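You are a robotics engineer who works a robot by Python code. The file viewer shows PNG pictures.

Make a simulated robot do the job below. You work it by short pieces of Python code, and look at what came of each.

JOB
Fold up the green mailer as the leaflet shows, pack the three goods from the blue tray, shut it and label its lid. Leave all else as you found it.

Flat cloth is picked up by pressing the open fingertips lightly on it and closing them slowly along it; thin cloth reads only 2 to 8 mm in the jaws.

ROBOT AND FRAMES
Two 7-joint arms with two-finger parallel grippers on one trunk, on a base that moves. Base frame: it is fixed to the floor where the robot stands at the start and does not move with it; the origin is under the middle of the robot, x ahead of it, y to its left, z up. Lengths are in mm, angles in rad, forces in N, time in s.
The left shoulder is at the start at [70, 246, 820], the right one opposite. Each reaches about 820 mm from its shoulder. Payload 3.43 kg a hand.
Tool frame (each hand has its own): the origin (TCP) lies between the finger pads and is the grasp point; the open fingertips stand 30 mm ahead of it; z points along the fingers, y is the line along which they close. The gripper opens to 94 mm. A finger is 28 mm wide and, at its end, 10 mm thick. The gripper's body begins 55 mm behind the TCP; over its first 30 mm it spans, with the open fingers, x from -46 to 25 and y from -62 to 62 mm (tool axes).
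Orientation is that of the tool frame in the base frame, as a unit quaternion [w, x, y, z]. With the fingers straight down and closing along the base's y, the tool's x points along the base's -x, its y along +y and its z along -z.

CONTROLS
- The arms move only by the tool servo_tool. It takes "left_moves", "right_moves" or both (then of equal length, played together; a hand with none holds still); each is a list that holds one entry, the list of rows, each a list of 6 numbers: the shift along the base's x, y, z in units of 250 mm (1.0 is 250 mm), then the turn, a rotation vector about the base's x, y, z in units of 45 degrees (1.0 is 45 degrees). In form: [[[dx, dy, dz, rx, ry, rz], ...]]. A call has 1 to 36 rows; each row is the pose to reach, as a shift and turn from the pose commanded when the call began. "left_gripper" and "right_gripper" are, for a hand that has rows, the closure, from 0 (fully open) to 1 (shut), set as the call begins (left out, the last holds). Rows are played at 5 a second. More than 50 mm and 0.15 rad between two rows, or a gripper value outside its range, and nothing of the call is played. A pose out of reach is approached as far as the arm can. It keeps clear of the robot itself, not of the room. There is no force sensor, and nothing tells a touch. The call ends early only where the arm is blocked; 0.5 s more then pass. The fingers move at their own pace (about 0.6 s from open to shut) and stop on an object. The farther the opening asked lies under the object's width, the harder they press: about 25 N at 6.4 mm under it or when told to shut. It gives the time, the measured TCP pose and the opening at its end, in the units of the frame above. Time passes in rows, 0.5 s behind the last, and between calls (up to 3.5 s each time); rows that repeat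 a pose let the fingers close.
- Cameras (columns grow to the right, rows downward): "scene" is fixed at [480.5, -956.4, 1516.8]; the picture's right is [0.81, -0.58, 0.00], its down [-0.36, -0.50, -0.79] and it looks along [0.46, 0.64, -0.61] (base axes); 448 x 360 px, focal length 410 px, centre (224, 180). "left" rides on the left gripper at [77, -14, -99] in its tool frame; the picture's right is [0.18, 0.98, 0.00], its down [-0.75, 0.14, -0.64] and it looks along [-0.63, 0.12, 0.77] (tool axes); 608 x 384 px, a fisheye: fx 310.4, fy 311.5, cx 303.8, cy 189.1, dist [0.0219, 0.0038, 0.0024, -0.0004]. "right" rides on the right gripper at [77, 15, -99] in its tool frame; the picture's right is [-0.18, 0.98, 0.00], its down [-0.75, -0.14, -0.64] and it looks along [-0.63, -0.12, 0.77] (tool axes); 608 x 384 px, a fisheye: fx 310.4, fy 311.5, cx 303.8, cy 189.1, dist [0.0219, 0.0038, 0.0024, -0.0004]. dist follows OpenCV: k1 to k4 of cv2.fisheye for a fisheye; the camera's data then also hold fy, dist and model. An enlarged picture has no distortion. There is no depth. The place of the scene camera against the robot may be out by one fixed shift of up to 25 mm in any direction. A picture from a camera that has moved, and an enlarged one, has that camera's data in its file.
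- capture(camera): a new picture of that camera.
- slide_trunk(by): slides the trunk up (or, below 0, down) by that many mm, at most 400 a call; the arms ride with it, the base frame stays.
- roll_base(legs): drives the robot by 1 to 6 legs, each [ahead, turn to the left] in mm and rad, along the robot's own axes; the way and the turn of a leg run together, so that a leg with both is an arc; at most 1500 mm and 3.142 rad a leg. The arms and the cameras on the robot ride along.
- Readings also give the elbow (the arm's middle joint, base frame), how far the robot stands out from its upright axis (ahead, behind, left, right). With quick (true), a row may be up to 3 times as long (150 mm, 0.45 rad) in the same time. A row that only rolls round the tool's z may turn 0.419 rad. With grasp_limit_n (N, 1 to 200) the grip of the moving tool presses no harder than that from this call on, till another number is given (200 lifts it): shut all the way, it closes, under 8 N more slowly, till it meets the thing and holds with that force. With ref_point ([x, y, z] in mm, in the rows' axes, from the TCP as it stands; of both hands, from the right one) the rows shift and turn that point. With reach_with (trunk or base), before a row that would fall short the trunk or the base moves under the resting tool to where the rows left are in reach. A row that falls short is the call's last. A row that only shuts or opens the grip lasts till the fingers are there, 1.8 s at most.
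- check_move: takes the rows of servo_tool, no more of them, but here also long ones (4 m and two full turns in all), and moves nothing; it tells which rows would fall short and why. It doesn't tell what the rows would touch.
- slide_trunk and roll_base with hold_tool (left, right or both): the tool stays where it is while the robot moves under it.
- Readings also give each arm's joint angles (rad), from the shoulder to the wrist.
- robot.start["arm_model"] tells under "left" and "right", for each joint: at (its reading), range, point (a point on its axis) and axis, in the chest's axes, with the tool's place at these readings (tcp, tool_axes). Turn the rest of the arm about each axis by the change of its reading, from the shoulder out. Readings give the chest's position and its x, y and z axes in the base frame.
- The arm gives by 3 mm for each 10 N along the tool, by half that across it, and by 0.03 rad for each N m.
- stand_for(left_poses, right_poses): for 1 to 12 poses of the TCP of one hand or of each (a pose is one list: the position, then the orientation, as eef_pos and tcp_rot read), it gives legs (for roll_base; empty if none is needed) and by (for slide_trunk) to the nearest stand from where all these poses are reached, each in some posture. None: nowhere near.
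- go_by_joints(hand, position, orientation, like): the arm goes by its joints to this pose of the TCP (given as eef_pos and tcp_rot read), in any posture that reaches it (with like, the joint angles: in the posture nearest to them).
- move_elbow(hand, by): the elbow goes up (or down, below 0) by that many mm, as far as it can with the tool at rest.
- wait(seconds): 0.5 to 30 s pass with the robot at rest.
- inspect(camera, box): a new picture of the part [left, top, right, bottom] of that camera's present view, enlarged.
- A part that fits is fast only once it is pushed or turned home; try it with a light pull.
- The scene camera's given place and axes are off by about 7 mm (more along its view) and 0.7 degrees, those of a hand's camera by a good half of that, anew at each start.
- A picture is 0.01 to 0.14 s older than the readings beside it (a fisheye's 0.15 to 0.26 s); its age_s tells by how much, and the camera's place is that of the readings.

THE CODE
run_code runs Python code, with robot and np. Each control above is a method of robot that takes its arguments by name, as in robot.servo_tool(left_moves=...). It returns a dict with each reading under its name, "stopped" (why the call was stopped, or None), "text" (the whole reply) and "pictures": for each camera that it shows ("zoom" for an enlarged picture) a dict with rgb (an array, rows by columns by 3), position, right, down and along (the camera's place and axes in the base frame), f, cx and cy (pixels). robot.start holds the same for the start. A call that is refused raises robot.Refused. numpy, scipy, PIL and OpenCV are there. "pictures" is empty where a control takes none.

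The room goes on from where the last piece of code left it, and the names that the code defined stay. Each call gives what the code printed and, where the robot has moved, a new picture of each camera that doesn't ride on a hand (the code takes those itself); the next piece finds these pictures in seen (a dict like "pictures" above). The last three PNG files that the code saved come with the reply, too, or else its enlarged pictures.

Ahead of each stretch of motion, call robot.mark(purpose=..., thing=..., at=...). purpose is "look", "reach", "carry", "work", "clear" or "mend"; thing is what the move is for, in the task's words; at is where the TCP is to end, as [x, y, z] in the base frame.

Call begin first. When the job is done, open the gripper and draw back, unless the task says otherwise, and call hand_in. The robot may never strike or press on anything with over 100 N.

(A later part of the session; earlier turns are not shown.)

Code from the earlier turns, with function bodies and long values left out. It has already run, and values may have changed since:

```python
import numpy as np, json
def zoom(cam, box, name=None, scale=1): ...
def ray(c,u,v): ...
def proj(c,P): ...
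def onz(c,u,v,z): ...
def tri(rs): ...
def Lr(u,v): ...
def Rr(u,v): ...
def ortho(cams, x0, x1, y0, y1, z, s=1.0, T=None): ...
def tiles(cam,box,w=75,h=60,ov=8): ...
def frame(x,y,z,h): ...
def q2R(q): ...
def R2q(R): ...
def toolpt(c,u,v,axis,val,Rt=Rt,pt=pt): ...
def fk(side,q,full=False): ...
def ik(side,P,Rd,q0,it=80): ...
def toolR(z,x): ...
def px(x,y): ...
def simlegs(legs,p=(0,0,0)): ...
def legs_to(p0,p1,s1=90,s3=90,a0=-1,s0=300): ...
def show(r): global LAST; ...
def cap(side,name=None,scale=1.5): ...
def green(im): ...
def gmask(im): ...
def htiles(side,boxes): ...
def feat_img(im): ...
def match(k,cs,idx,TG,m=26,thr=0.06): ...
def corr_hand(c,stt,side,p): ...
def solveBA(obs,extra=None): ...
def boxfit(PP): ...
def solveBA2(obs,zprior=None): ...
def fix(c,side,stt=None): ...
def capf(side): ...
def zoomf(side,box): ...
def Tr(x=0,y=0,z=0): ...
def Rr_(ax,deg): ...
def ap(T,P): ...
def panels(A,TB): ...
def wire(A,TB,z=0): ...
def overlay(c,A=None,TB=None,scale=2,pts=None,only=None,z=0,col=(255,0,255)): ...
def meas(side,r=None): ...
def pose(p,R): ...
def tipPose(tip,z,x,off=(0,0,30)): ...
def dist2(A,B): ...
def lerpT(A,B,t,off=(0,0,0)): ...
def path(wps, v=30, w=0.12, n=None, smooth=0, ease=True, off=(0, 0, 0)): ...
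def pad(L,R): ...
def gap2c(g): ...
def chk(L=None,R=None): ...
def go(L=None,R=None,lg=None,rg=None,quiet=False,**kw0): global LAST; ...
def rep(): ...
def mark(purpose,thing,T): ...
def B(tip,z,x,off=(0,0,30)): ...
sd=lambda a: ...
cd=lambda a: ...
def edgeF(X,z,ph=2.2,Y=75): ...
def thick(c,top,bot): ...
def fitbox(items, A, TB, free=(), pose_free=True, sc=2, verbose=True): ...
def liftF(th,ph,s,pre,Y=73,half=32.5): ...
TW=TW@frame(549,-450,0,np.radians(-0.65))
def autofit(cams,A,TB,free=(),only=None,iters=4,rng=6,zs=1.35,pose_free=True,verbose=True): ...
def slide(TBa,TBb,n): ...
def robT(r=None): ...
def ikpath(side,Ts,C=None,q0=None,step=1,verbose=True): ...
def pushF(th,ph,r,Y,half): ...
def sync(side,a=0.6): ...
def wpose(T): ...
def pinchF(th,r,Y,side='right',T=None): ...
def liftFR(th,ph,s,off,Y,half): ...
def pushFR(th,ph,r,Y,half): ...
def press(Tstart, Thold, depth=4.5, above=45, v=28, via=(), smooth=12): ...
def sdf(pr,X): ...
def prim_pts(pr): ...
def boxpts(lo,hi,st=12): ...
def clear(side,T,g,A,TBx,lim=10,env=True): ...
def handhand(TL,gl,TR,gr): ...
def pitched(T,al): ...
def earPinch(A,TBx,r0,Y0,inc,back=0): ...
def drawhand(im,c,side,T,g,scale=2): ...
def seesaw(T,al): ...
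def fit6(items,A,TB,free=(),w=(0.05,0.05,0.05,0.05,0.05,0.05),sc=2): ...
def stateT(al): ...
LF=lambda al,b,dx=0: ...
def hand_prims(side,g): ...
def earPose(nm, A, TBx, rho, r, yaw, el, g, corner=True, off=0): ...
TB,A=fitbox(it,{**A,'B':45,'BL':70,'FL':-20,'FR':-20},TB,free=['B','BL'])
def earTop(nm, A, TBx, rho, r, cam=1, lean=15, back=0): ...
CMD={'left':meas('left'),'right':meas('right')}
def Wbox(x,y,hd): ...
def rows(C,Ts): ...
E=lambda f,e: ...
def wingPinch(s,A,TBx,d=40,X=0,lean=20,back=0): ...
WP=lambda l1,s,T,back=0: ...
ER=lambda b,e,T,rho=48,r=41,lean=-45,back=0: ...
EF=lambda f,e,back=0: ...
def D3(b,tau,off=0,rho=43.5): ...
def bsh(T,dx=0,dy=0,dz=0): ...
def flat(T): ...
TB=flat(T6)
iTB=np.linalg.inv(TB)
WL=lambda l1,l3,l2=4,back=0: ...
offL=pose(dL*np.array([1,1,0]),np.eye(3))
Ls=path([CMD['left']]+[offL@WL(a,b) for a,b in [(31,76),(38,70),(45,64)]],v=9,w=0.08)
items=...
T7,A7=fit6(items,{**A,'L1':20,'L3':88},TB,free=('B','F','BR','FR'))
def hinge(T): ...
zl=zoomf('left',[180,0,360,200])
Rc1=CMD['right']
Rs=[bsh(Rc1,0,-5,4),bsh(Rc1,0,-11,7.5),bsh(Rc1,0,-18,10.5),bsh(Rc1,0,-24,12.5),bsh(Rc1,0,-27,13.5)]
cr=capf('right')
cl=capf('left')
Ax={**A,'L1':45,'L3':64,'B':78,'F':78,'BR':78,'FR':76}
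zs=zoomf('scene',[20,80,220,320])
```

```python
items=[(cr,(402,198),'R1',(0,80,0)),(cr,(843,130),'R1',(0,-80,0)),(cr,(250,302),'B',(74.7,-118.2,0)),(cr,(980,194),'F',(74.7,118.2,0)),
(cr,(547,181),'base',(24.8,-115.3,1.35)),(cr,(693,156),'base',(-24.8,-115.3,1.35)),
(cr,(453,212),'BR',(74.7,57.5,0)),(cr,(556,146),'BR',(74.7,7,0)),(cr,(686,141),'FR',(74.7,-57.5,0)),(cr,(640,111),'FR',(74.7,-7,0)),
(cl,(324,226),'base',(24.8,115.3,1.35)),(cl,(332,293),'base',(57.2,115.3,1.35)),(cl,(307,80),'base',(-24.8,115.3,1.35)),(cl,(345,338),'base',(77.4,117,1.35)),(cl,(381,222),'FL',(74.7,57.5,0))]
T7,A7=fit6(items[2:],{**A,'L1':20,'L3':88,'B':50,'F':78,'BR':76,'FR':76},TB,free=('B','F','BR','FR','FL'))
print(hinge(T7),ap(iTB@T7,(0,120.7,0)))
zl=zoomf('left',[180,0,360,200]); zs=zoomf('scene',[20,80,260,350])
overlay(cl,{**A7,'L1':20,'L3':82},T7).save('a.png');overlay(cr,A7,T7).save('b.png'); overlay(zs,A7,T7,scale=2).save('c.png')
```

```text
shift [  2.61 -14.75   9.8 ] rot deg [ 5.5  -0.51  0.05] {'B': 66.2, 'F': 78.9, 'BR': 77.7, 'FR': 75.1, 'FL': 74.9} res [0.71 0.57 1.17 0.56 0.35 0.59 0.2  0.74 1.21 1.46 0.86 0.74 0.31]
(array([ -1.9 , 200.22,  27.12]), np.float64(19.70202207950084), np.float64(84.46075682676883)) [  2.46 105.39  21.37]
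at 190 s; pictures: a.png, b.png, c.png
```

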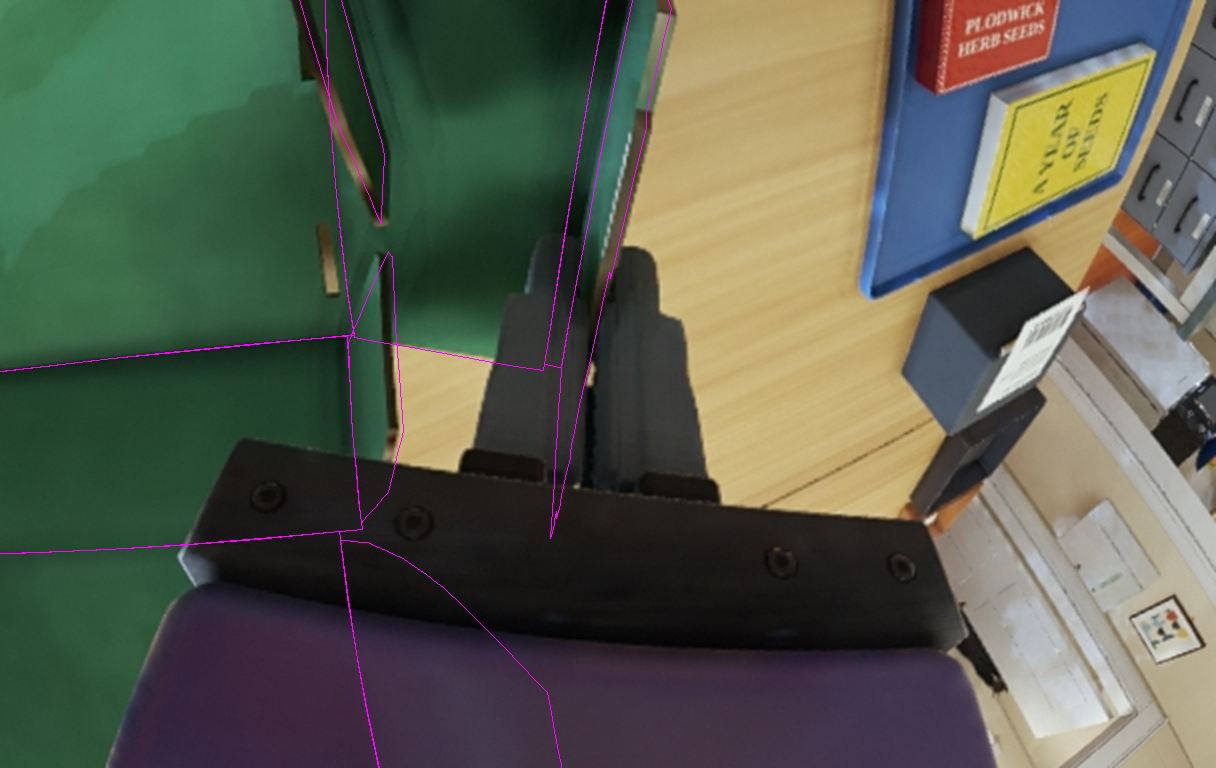

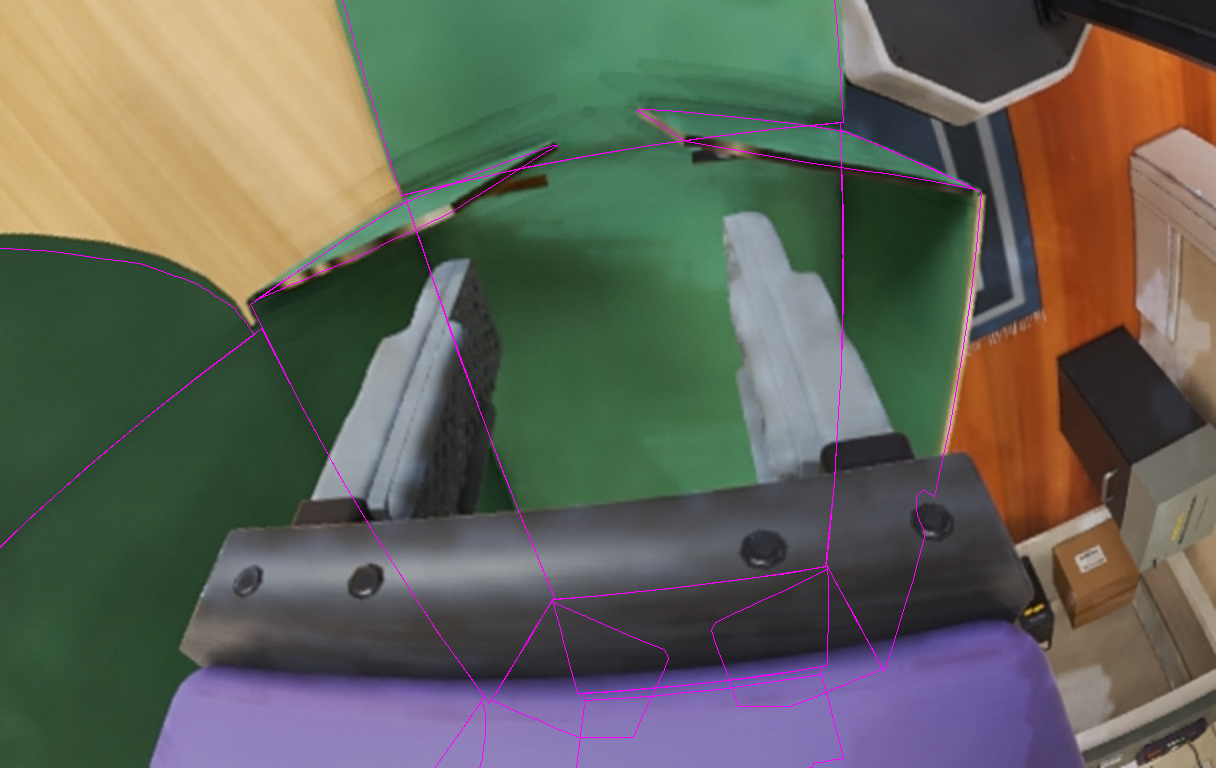

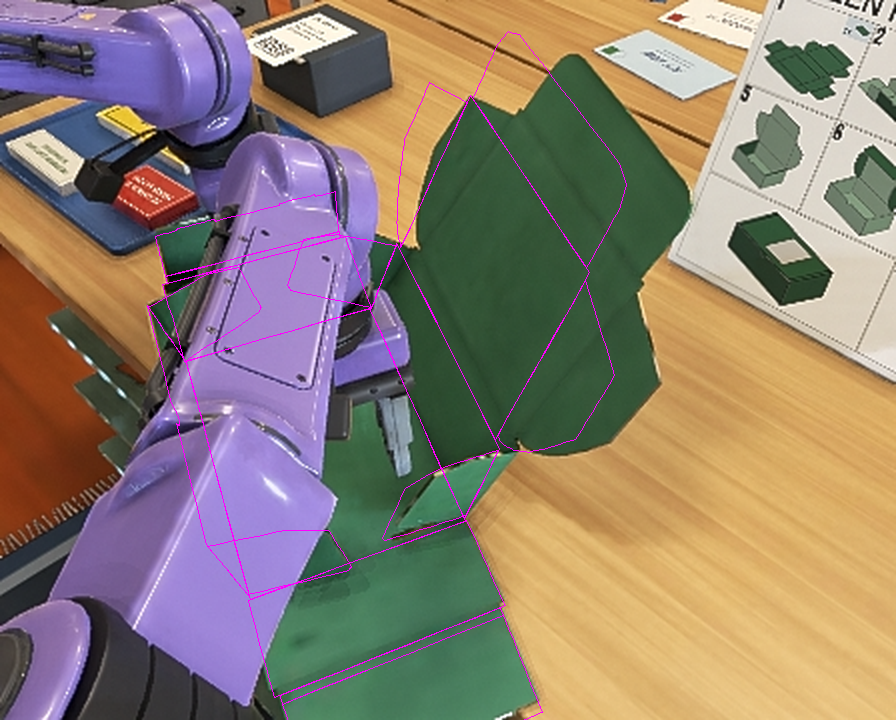

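```python
TB=flat(TB@Tr(2.0,-14.3,0)); iTB=np.linalg.inv(TB); A.update(B=48,F=78,BR=76,FR=75,FL=74,BL=75,lid=0,L1=17,L2=4,L3=84)
offL=pose(TB[:3,:3]@np.array([0,2,0]),np.eye(3))
Lt=offL@WL(17,84)
Th=B((16,-82,1.0),(0,sd(6),-cd(6)),(0,-1,0))
Rs=path([CMD['right'],bsh(Th,-4,-5,60),bsh(Th,0,0,6)],v=20,smooth=8)+[bsh(Th,0,0,1.5),bsh(Th,0,0,-2),bsh(Th,0,0,-5)]
print([clear('right',T,58,A,TB) for T in Rs])
for l1,l3 in [(45,65),(70,45),(89,24)]: print(handhand(offL@WL(l1,l3),7,Th,58))
Ls=path([CMD['left'],Lt],v=11)
print(len(Ls),len(Rs))
mark('mend','base of the green mailer',Th)
go(Ls,Rs)
cr=capf('right'); cl=capf('left'); zs=zoomf('scene',[20,80,260,350])
overlay(cl,A,TB).save('a.png');overlay(cr,A,TB).save('b.png'); overlay(zs,A,TB).save('c.png')
```

```text
[{}, {}, {}, {}, {}, {'f+|base': 6, 'f+|table': 8, 'f-|base': 6, 'f-|table': 8}, {'f+|base': 1, 'f+|table': 4, 'f-|base': 1, 'f-|table': 4}, {'f+|base': -2, 'f+|table': 0, 'f-|base': -2, 'f-|table': 0}, {'f+|base': -4, 'f+|table': -3, 'f-|base': -4, 'f-|table': -3}]
85
46
37
4 9
  left tip(box) [  6.97 191.14  63.31] err [ 1.01  0.43 -0.49] deg [ 0.07  0.09 -0.03] gap 6.6 q [ 2.08  0.3   1.12  1.29 -0.76 -1.77  1.02]
  right tip(box) [ 17.49 -79.96   0.97] err [1.44 2.02 4.96] deg [ 0.03 -0.11  0.23] gap 58.3 q [ 2.12  0.65  1.03  1.7  -0.68 -1.5   0.12]
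at 193 s; pictures: scene, a.png, b.png, c.png
```

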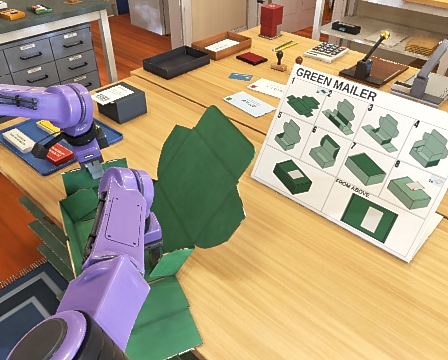

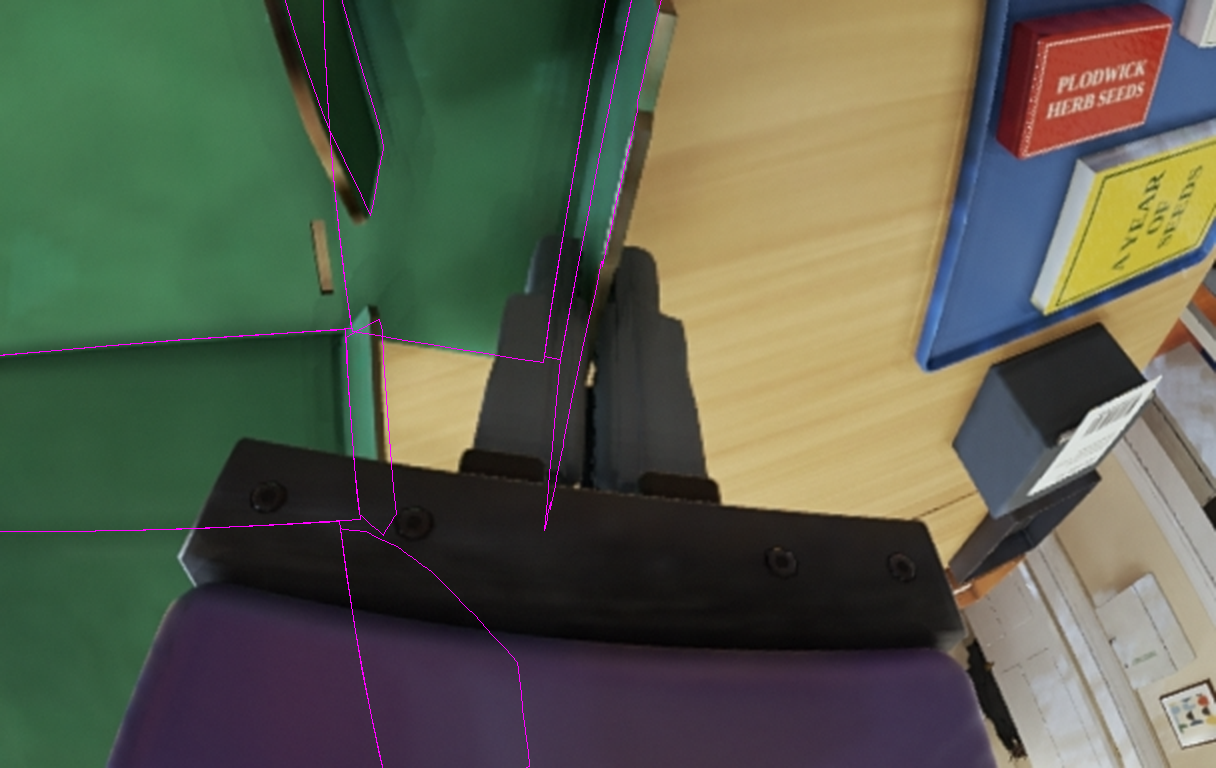

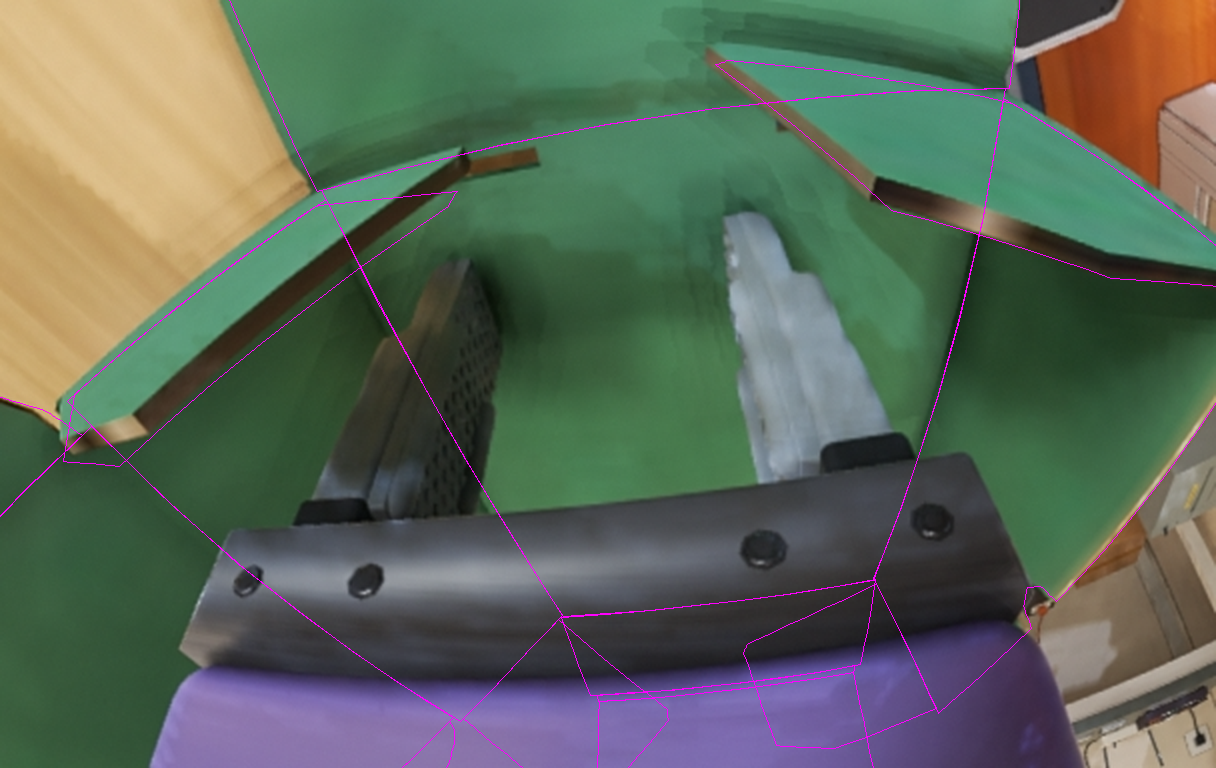

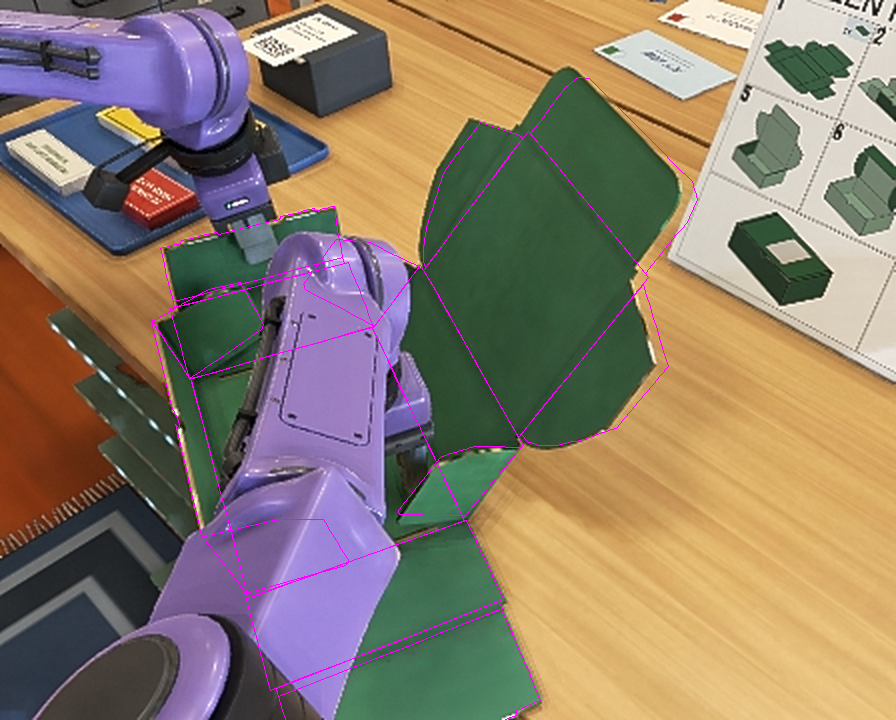

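```python
A.update(B=50)
offL=pose(TB[:3,:3]@np.array([0,0.5,0]),np.eye(3))
Ls=path([CMD['left']]+[offL@WL(a,b) for a,b in [(26,80),(36,73),(46,64),(56,55),(66,46),(76,36),(84,28),(91,21)]],v=12,w=0.08)
r=chk(Ls)
if 'every row' in r['text']:
    mark('work','left side wall of the green mailer',Ls[-1])
    go(Ls,None)
    cr=capf('right'); cl=capf('left'); Ax={**A,'L1':91,'L3':21,'FL':90,'BL':92}; zs=zoomf('scene',[20,80,260,350])
    overlay(cl,Ax,TB).save('a.png');overlay(cr,Ax,TB).save('b.png'); overlay(zs,Ax,TB).save('c.png')
```

```text
check: every row is in reach
  left tip(box) [  7.03 102.03 119.06] err [1.06 1.   0.04] deg [ 0.32  0.22 -0.33] gap 6.6 q [ 2.21 -0.01  1.09  1.16 -0.59 -1.97  1.2 ]
  right tip(box) [ 17.61 -80.04   1.27] err [1.56 1.94 5.26] deg [ 0.03 -0.1  -0.02] gap 58.3 q [ 2.12  0.65  1.03  1.71 -0.68 -1.49  0.12]
at 196 s; pictures: scene, a.png, b.png, c.png
```

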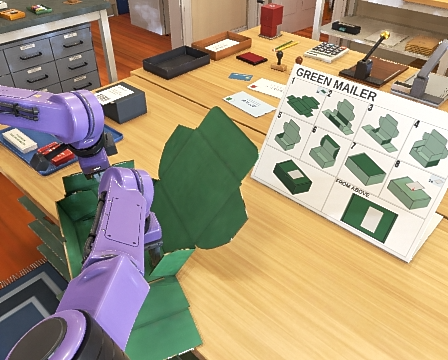

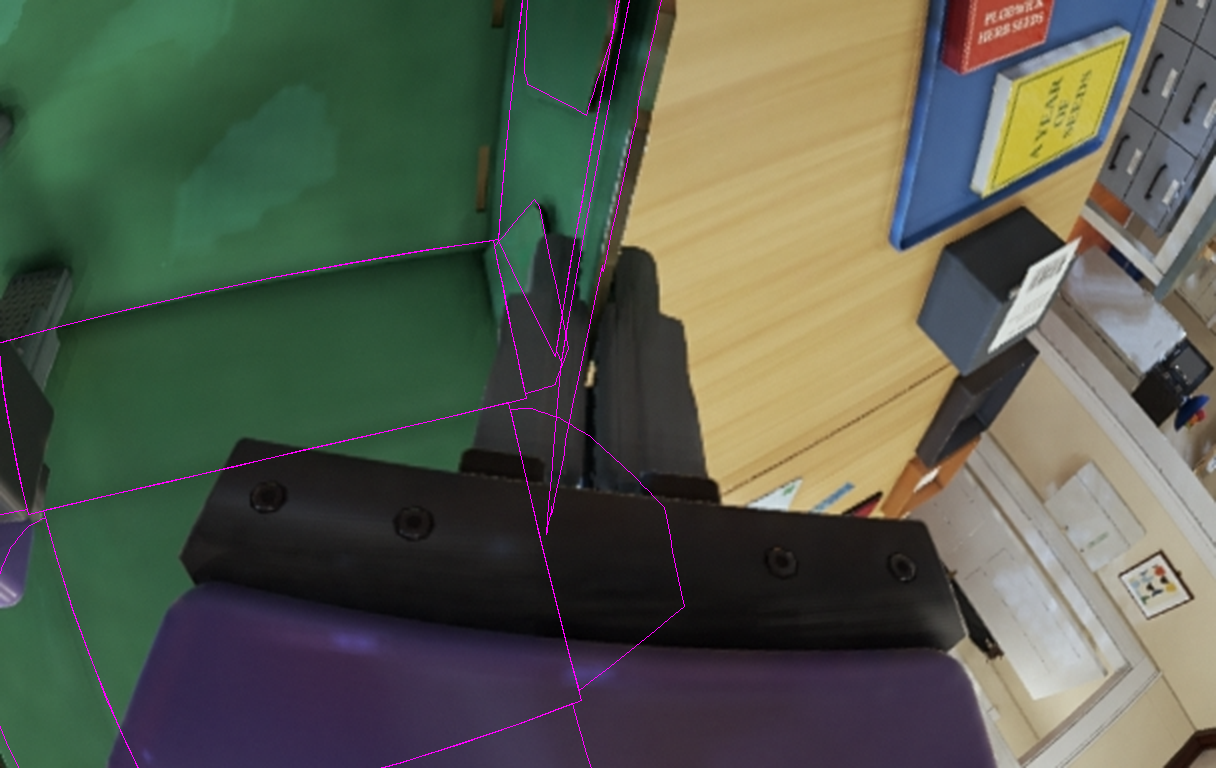

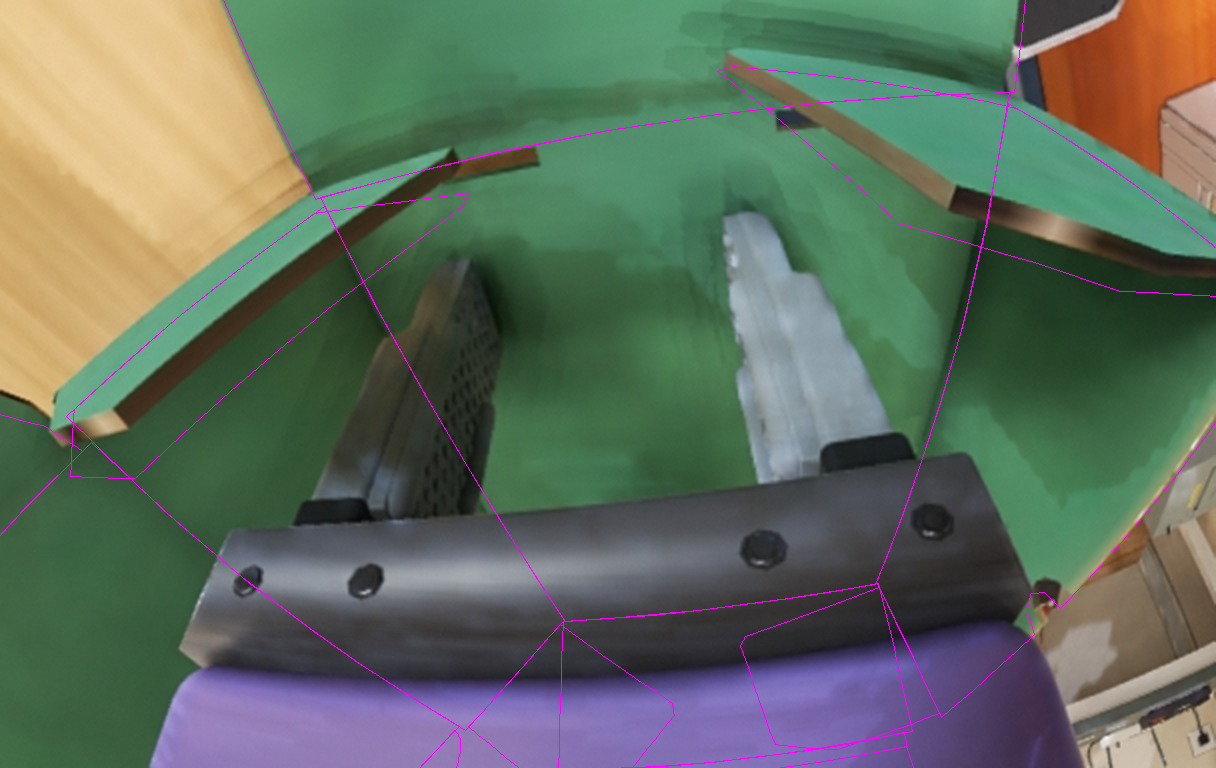

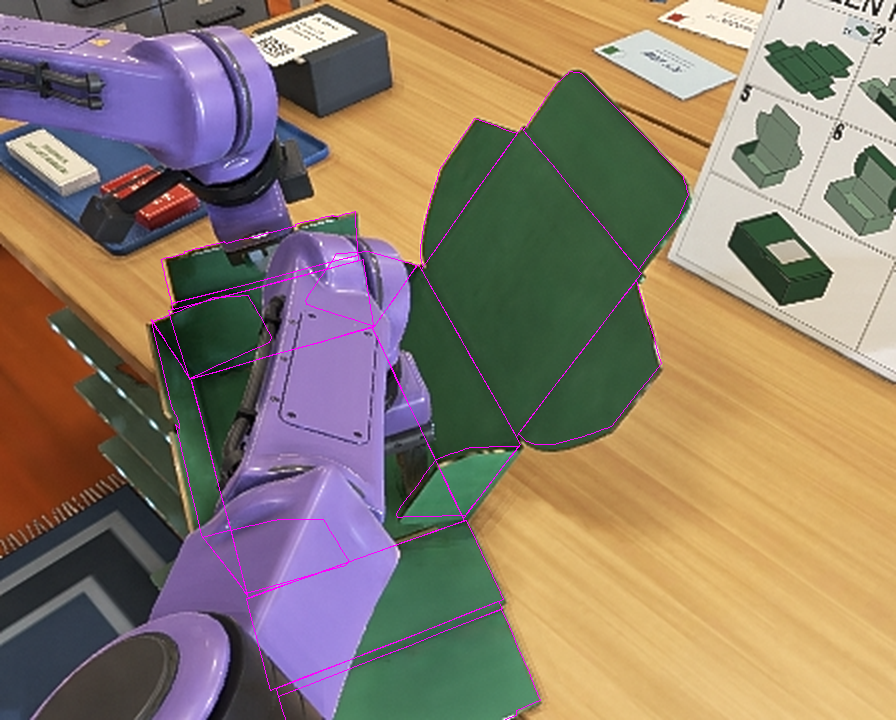

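```python
A.update(B=49,F=74,BR=73,FR=73,FL=76,BL=76,L1=48,L2=4,L3=60)
Ls=path([CMD['left']]+[offL@WL(a,b) for a,b in [(80,31),(69,41),(58,51),(48,60)]],v=18,w=0.1)
go(Ls,None,quiet=True)
TB5=TW@Tr(72,-5,2.7)@Rr_('z',-10)
g3=88
def D3(b,tau,off=0,rho=43.5,T=None):
    T=TB if T is None else T
    E=panels({**A,'B':b},np.eye(4))['BR'][0]; r=72.5-3*rho/49.7+off
    p=ap(E,(rho,r,0))
    return T@tipPose(p,(-sd(tau),0,-cd(tau)),(0,-1,0),off=(0,-g3/2,30))
Rb=path([iTB@CMD['right'],Tr(0,0,30)@iTB@CMD['right'],Tr(8,-6,92)@iTB@CMD['right'],Tr(z=22)@D3(49,10,6,T=np.eye(4))],v=20,smooth=10)
n=len(Rb); Lb=iTB@CMD['left']
tt=np.clip((np.arange(1,n+1)-2)/(n-2),0,1); tt=tt-0.6*np.sin(2*np.pi*tt)/(2*np.pi)
Ls=[lerpT(TB,TB5,t)@Lb for t in tt]; Rs=[lerpT(TB,TB5,t)@X for t,X in zip(tt,Rb)]
print(n,[clear('right',TB@X,g3,A,TB) for X in Rb])
r=chk(Ls,Rs)
```

```text
9 [{'f+|base': 8, 'f-|base': 8}, {}, {}, {}, {}, {}, {}, {}, {}]
check: every row is in reach
at 197 s; pictures: scene
```

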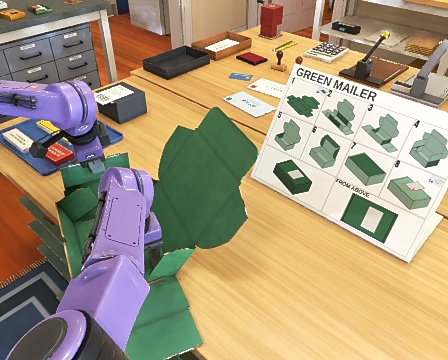

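```python
mark('carry','green mailer',Ls[-1])
go(Ls,Rs)
cr=capf('right'); cl=capf('left'); zs=zoomf('scene',[20,80,260,350])
T4,A4=autofit([cl,cr,zs],A,TB5,free=('B','lid'),only=['base','B','R1','R3','lid','tuck','DR','DL'])
overlay(cl,A4,T4).save('a.png');overlay(cr,A4,T4).save('b.png'); overlay(zs,A4,T4).save('c.png')
```

```text
left tip(box) [ -2.71 174.07  97.97] err [ 1.86  1.72 -1.31] deg [ 0.04 -0.13 -0.1 ] gap 6.6 q [ 2.19  0.15  1.03  1.21 -0.59 -1.94  1.28]
  right tip(box) [  99.78 -102.86  112.03] err [-0.25  0.71 -0.79] deg [ 0.31 -0.21  0.15] gap 58.3 q [ 2.1   0.35  1.03  0.92 -0.08 -2.22 -0.14]
n 92 med res 0.5 box in W [ 73.87 -10.28] -10.73 {'B': 47.8, 'lid': 5.9}
at 200 s; pictures: scene, a.png, b.png, c.png
```

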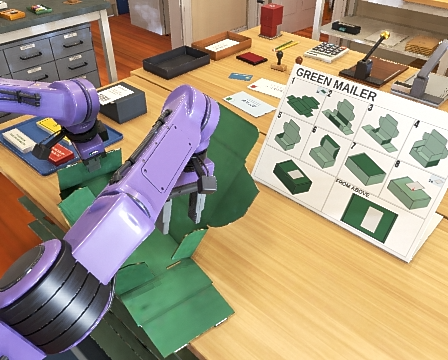

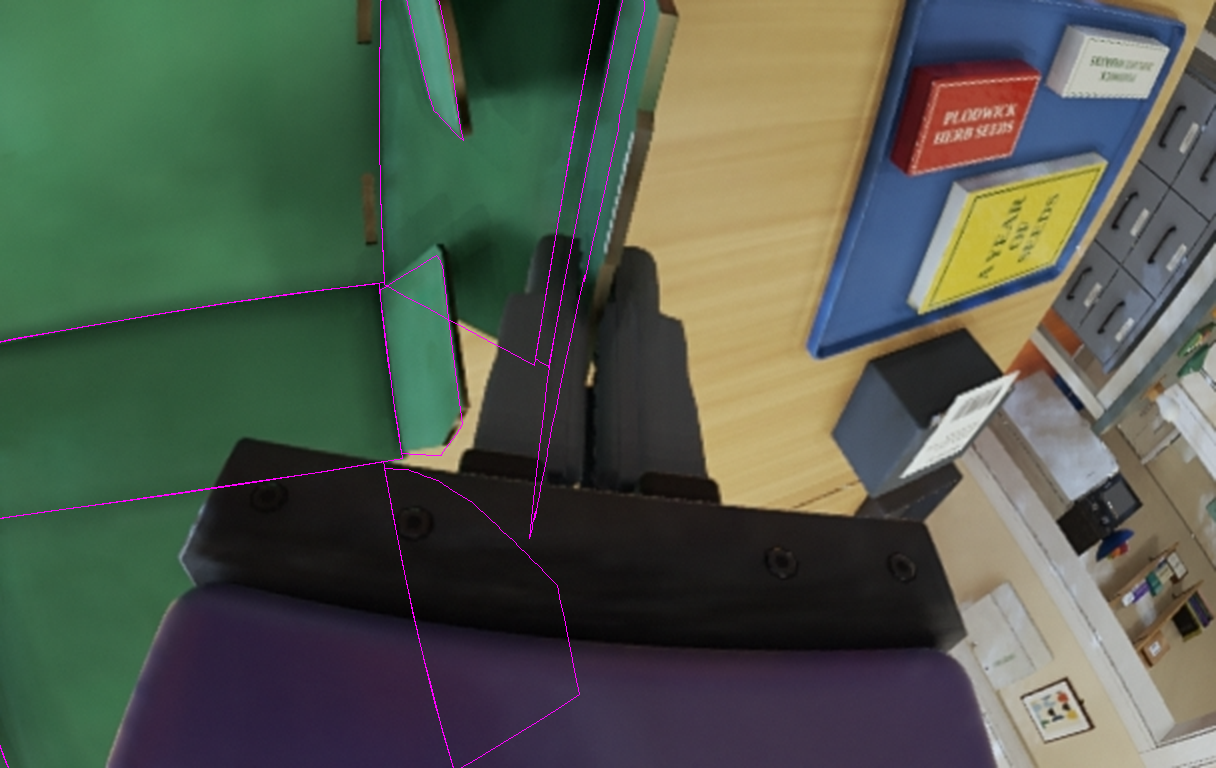

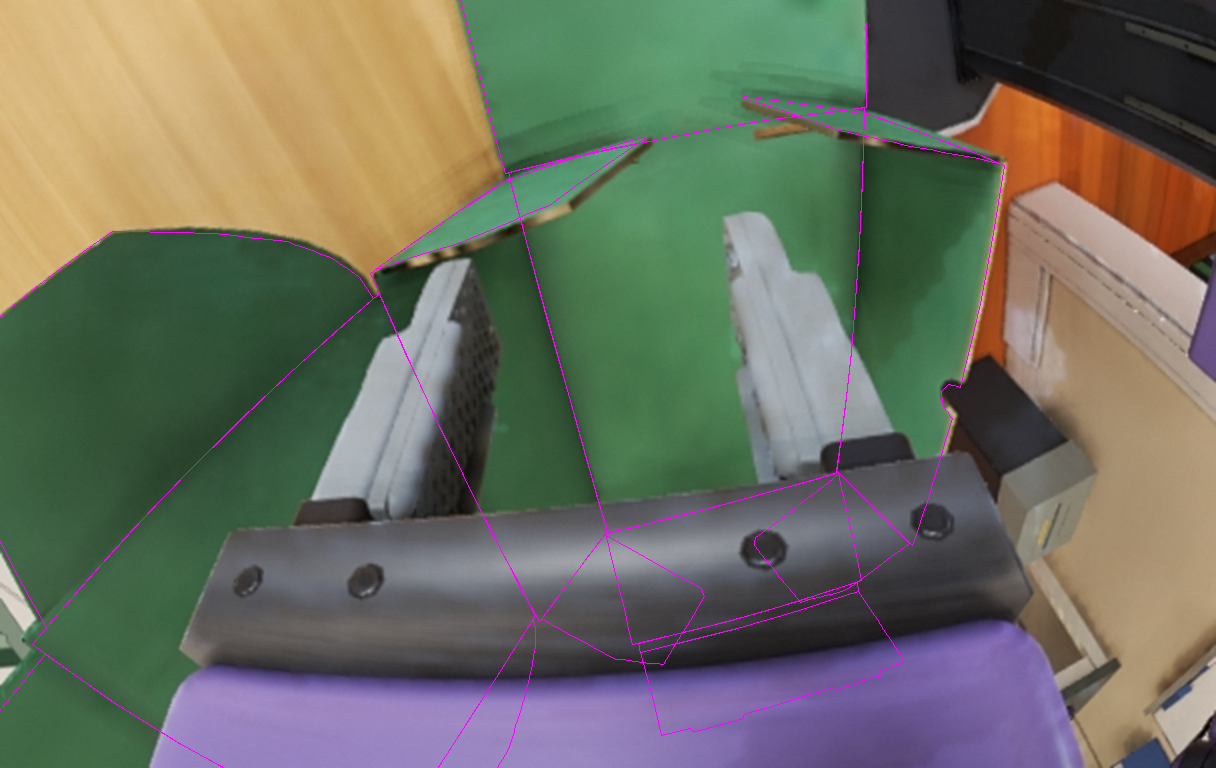

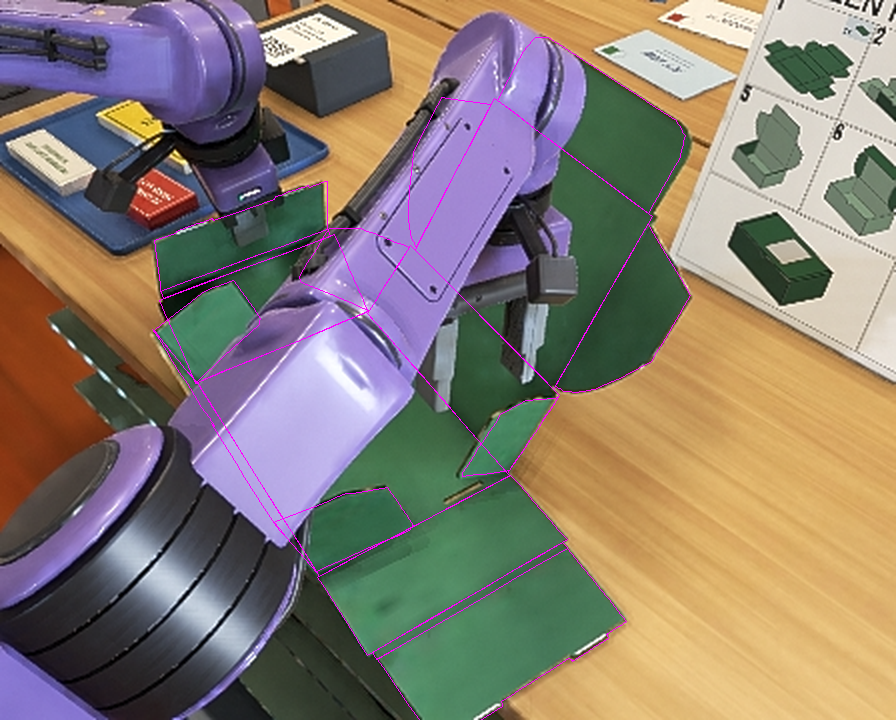

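```python
TB=flat(T4); iTB=np.linalg.inv(TB); A.update(B=50,lid=3,F=74,BR=74,FR=74,L1=45,L3=63)
g3=94
off=TB@Tr(-0.7,0.5,0)@iTB
arc=[(50,10,4),(50,10,0),(57,10,0),(64,10,0),(71,10,0),(78,9.5,0),(83,8.5,0),(86,7,0)]
W_=[off@D3(*a,rho=46.5) for a in arc]
def two(xc,zb,zf,Y=-130):
    tau=np.degrees(np.arctan2(zf-zb,94)); return B((xc,Y,(zb+zf)/2),(-sd(tau),0,-cd(tau)),(0,-1,0))
E_=[two(-9,71.3,79),two(-7,71.3,76),two(-4,71.3,73.3),two(-1,71,71),two(-0.7,69,69),two(-0.7,67,67)]
for T in W_+E_: print(ap(iTB@T,(0,-47,30)),ap(iTB@T,(0,47,30)))
Rs=path([CMD['right'],W_[0]],v=12)+path(W_,v=9,w=0.04)+E_
print(len(Rs))
mark('work','right ears of the green mailer',E_[-1])
go(None,Rs,rg=94)
cr=capf('right'); cl=capf('left'); zs2=zoomf('scene',[0,40,260,345]); Ax={**A,'B':86.5,'F':86.5,'lid':0,'FL':84,'BL':84}
overlay(cl,Ax,TB).save('a.png');overlay(cr,Ax,TB).save('b.png'); overlay(zs2,Ax,TB,scale=2).save('c.png')
```

```text
[  91.13 -130.52   83.83] [  -1.44 -130.52  100.16]
[  88.56 -130.52   80.77] [  -4.02 -130.52   97.09]
[  78.47 -130.52   81.44] [ -14.1  -130.52   97.77]
[  68.38 -130.52   80.88] [ -24.2  -130.52   97.21]
[  58.43 -130.52   79.1 ] [ -34.15 -130.52   95.42]
[  48.77 -130.52   76.11] [ -43.94 -130.52   91.63]
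[  42.13 -130.52   73.27] [ -50.84 -130.52   87.17]
[  38.27 -130.52   71.29] [ -55.03 -130.52   82.75]
[  37.84 -130.     71.31] [ -55.84 -130.     78.99]
[  39.94 -130.     71.3 ] [ -53.94 -130.     76.  ]
[  42.99 -130.     71.3 ] [ -50.99 -130.     73.3 ]
[  46. -130.   71.] [ -48. -130.   71.]
[  46.3 -130.    69. ] [ -47.7 -130.    69. ]
[  46.3 -130.    67. ] [ -47.7 -130.    67. ]
17
  left tip(box) [  2.69 166.55  98.96] err [ 1.55  1.24 -0.31] deg [ 0.   -0.06  0.14] gap 6.6 q [ 2.19  0.15  1.03  1.21 -0.59 -1.94  1.28]
  right tip(box) [   1.67 -128.98   75.5 ] err [2.46 0.94 8.5 ] deg [0.16 0.16 0.17] gap 92.6 q [ 2.2   0.63  1.08  1.53 -0.48 -1.84 -0.04]
at 203 s; pictures: scene, a.png, b.png, c.png
```

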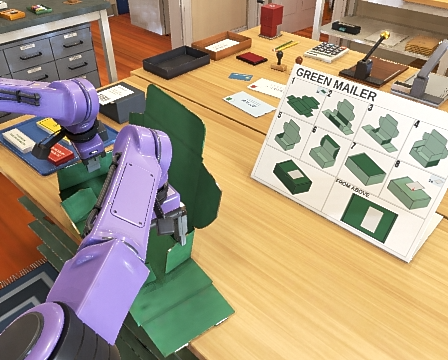

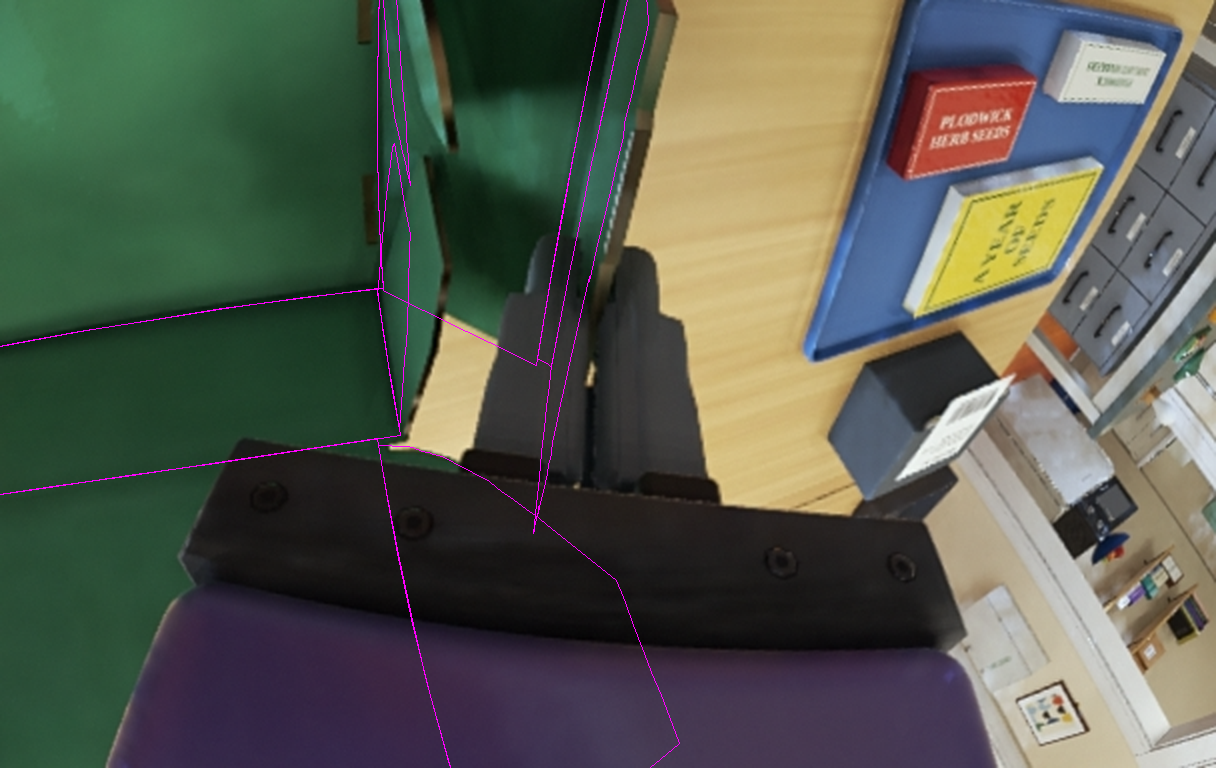

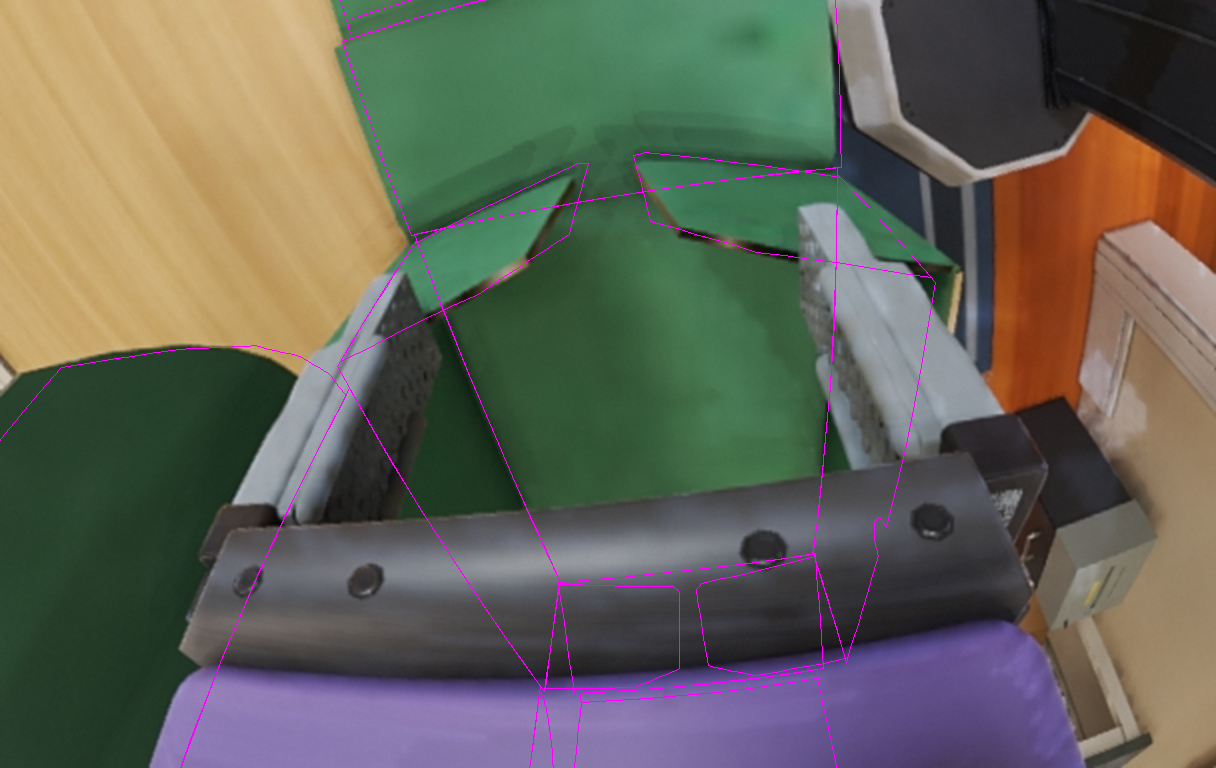

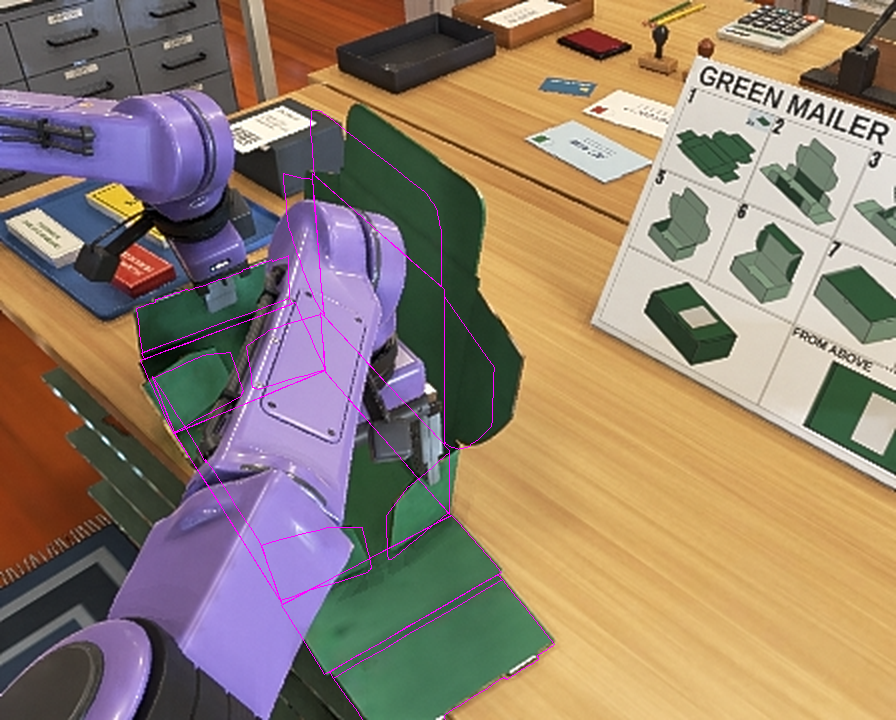

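```python
N0=WL(45,63); print(iTB[:3,:3]@(CMD['left'][:3,3]-N0[:3,3]),np.degrees(dist2(N0,CMD['left'])[1]), hinge(TB))
offL=pose(TB[:3,:3]@np.array([-3.5,1.0,0]),np.eye(3))
Ls=path([CMD['left']]+[offL@WL(a,b) for a,b in [(56,53),(66,44)]],v=12,w=0.08)
mark('work','right ears of the green mailer',CMD['right'])
go(Ls,[CMD['right']],rg=93,quiet=True)
go(None,[CMD['right']],rg=82)
go(None,[CMD['right']],rg=72)
cr=capf('right'); cl=capf('left'); zs2=zoomf('scene',[0,40,260,345]); Ax={**A,'B':86.5,'F':86.5,'lid':0,'FL':86,'BL':86,'L1':66,'L3':44}
overlay(cl,Ax,TB).save('a.png');overlay(cr,Ax,TB).save('b.png'); overlay(zs2,Ax,TB,scale=2).save('c.png')
```

```text
[-4.72  2.2   2.96] 0.7290581901116512 (array([ -3.51, 182.19,  60.01]), np.float64(44.938347113316844), np.float64(86.8714453243287))
  left tip(box) [  2.26 139.   112.41] err [-0.33  1.35 -0.18] deg [-0.29 -0.11 -0.19] gap 6.6 q [ 2.2   0.05  1.03  1.13 -0.54 -1.98  1.29]
  right tip(box) [   0.29 -128.31   72.8 ] err [0.86 1.65 5.8 ] deg [ 0.08 -0.24  0.17] gap 80.7 q [ 2.19  0.64  1.08  1.54 -0.49 -1.83 -0.04]
  left tip(box) [  2.46 139.1  112.41] err [-0.13  1.45 -0.18] deg [-0.29 -0.11 -0.19] gap 6.6 q [ 2.2   0.05  1.03  1.13 -0.54 -1.98  1.29]
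  right tip(box) [  -0.39 -129.51   69.6 ] err [0.36 0.45 2.6 ] deg [0.08 0.08 0.33] gap 70.9 q [ 2.19  0.64  1.07  1.54 -0.49 -1.83 -0.05]
at 206 s; pictures: scene, a.png, b.png, c.png
```

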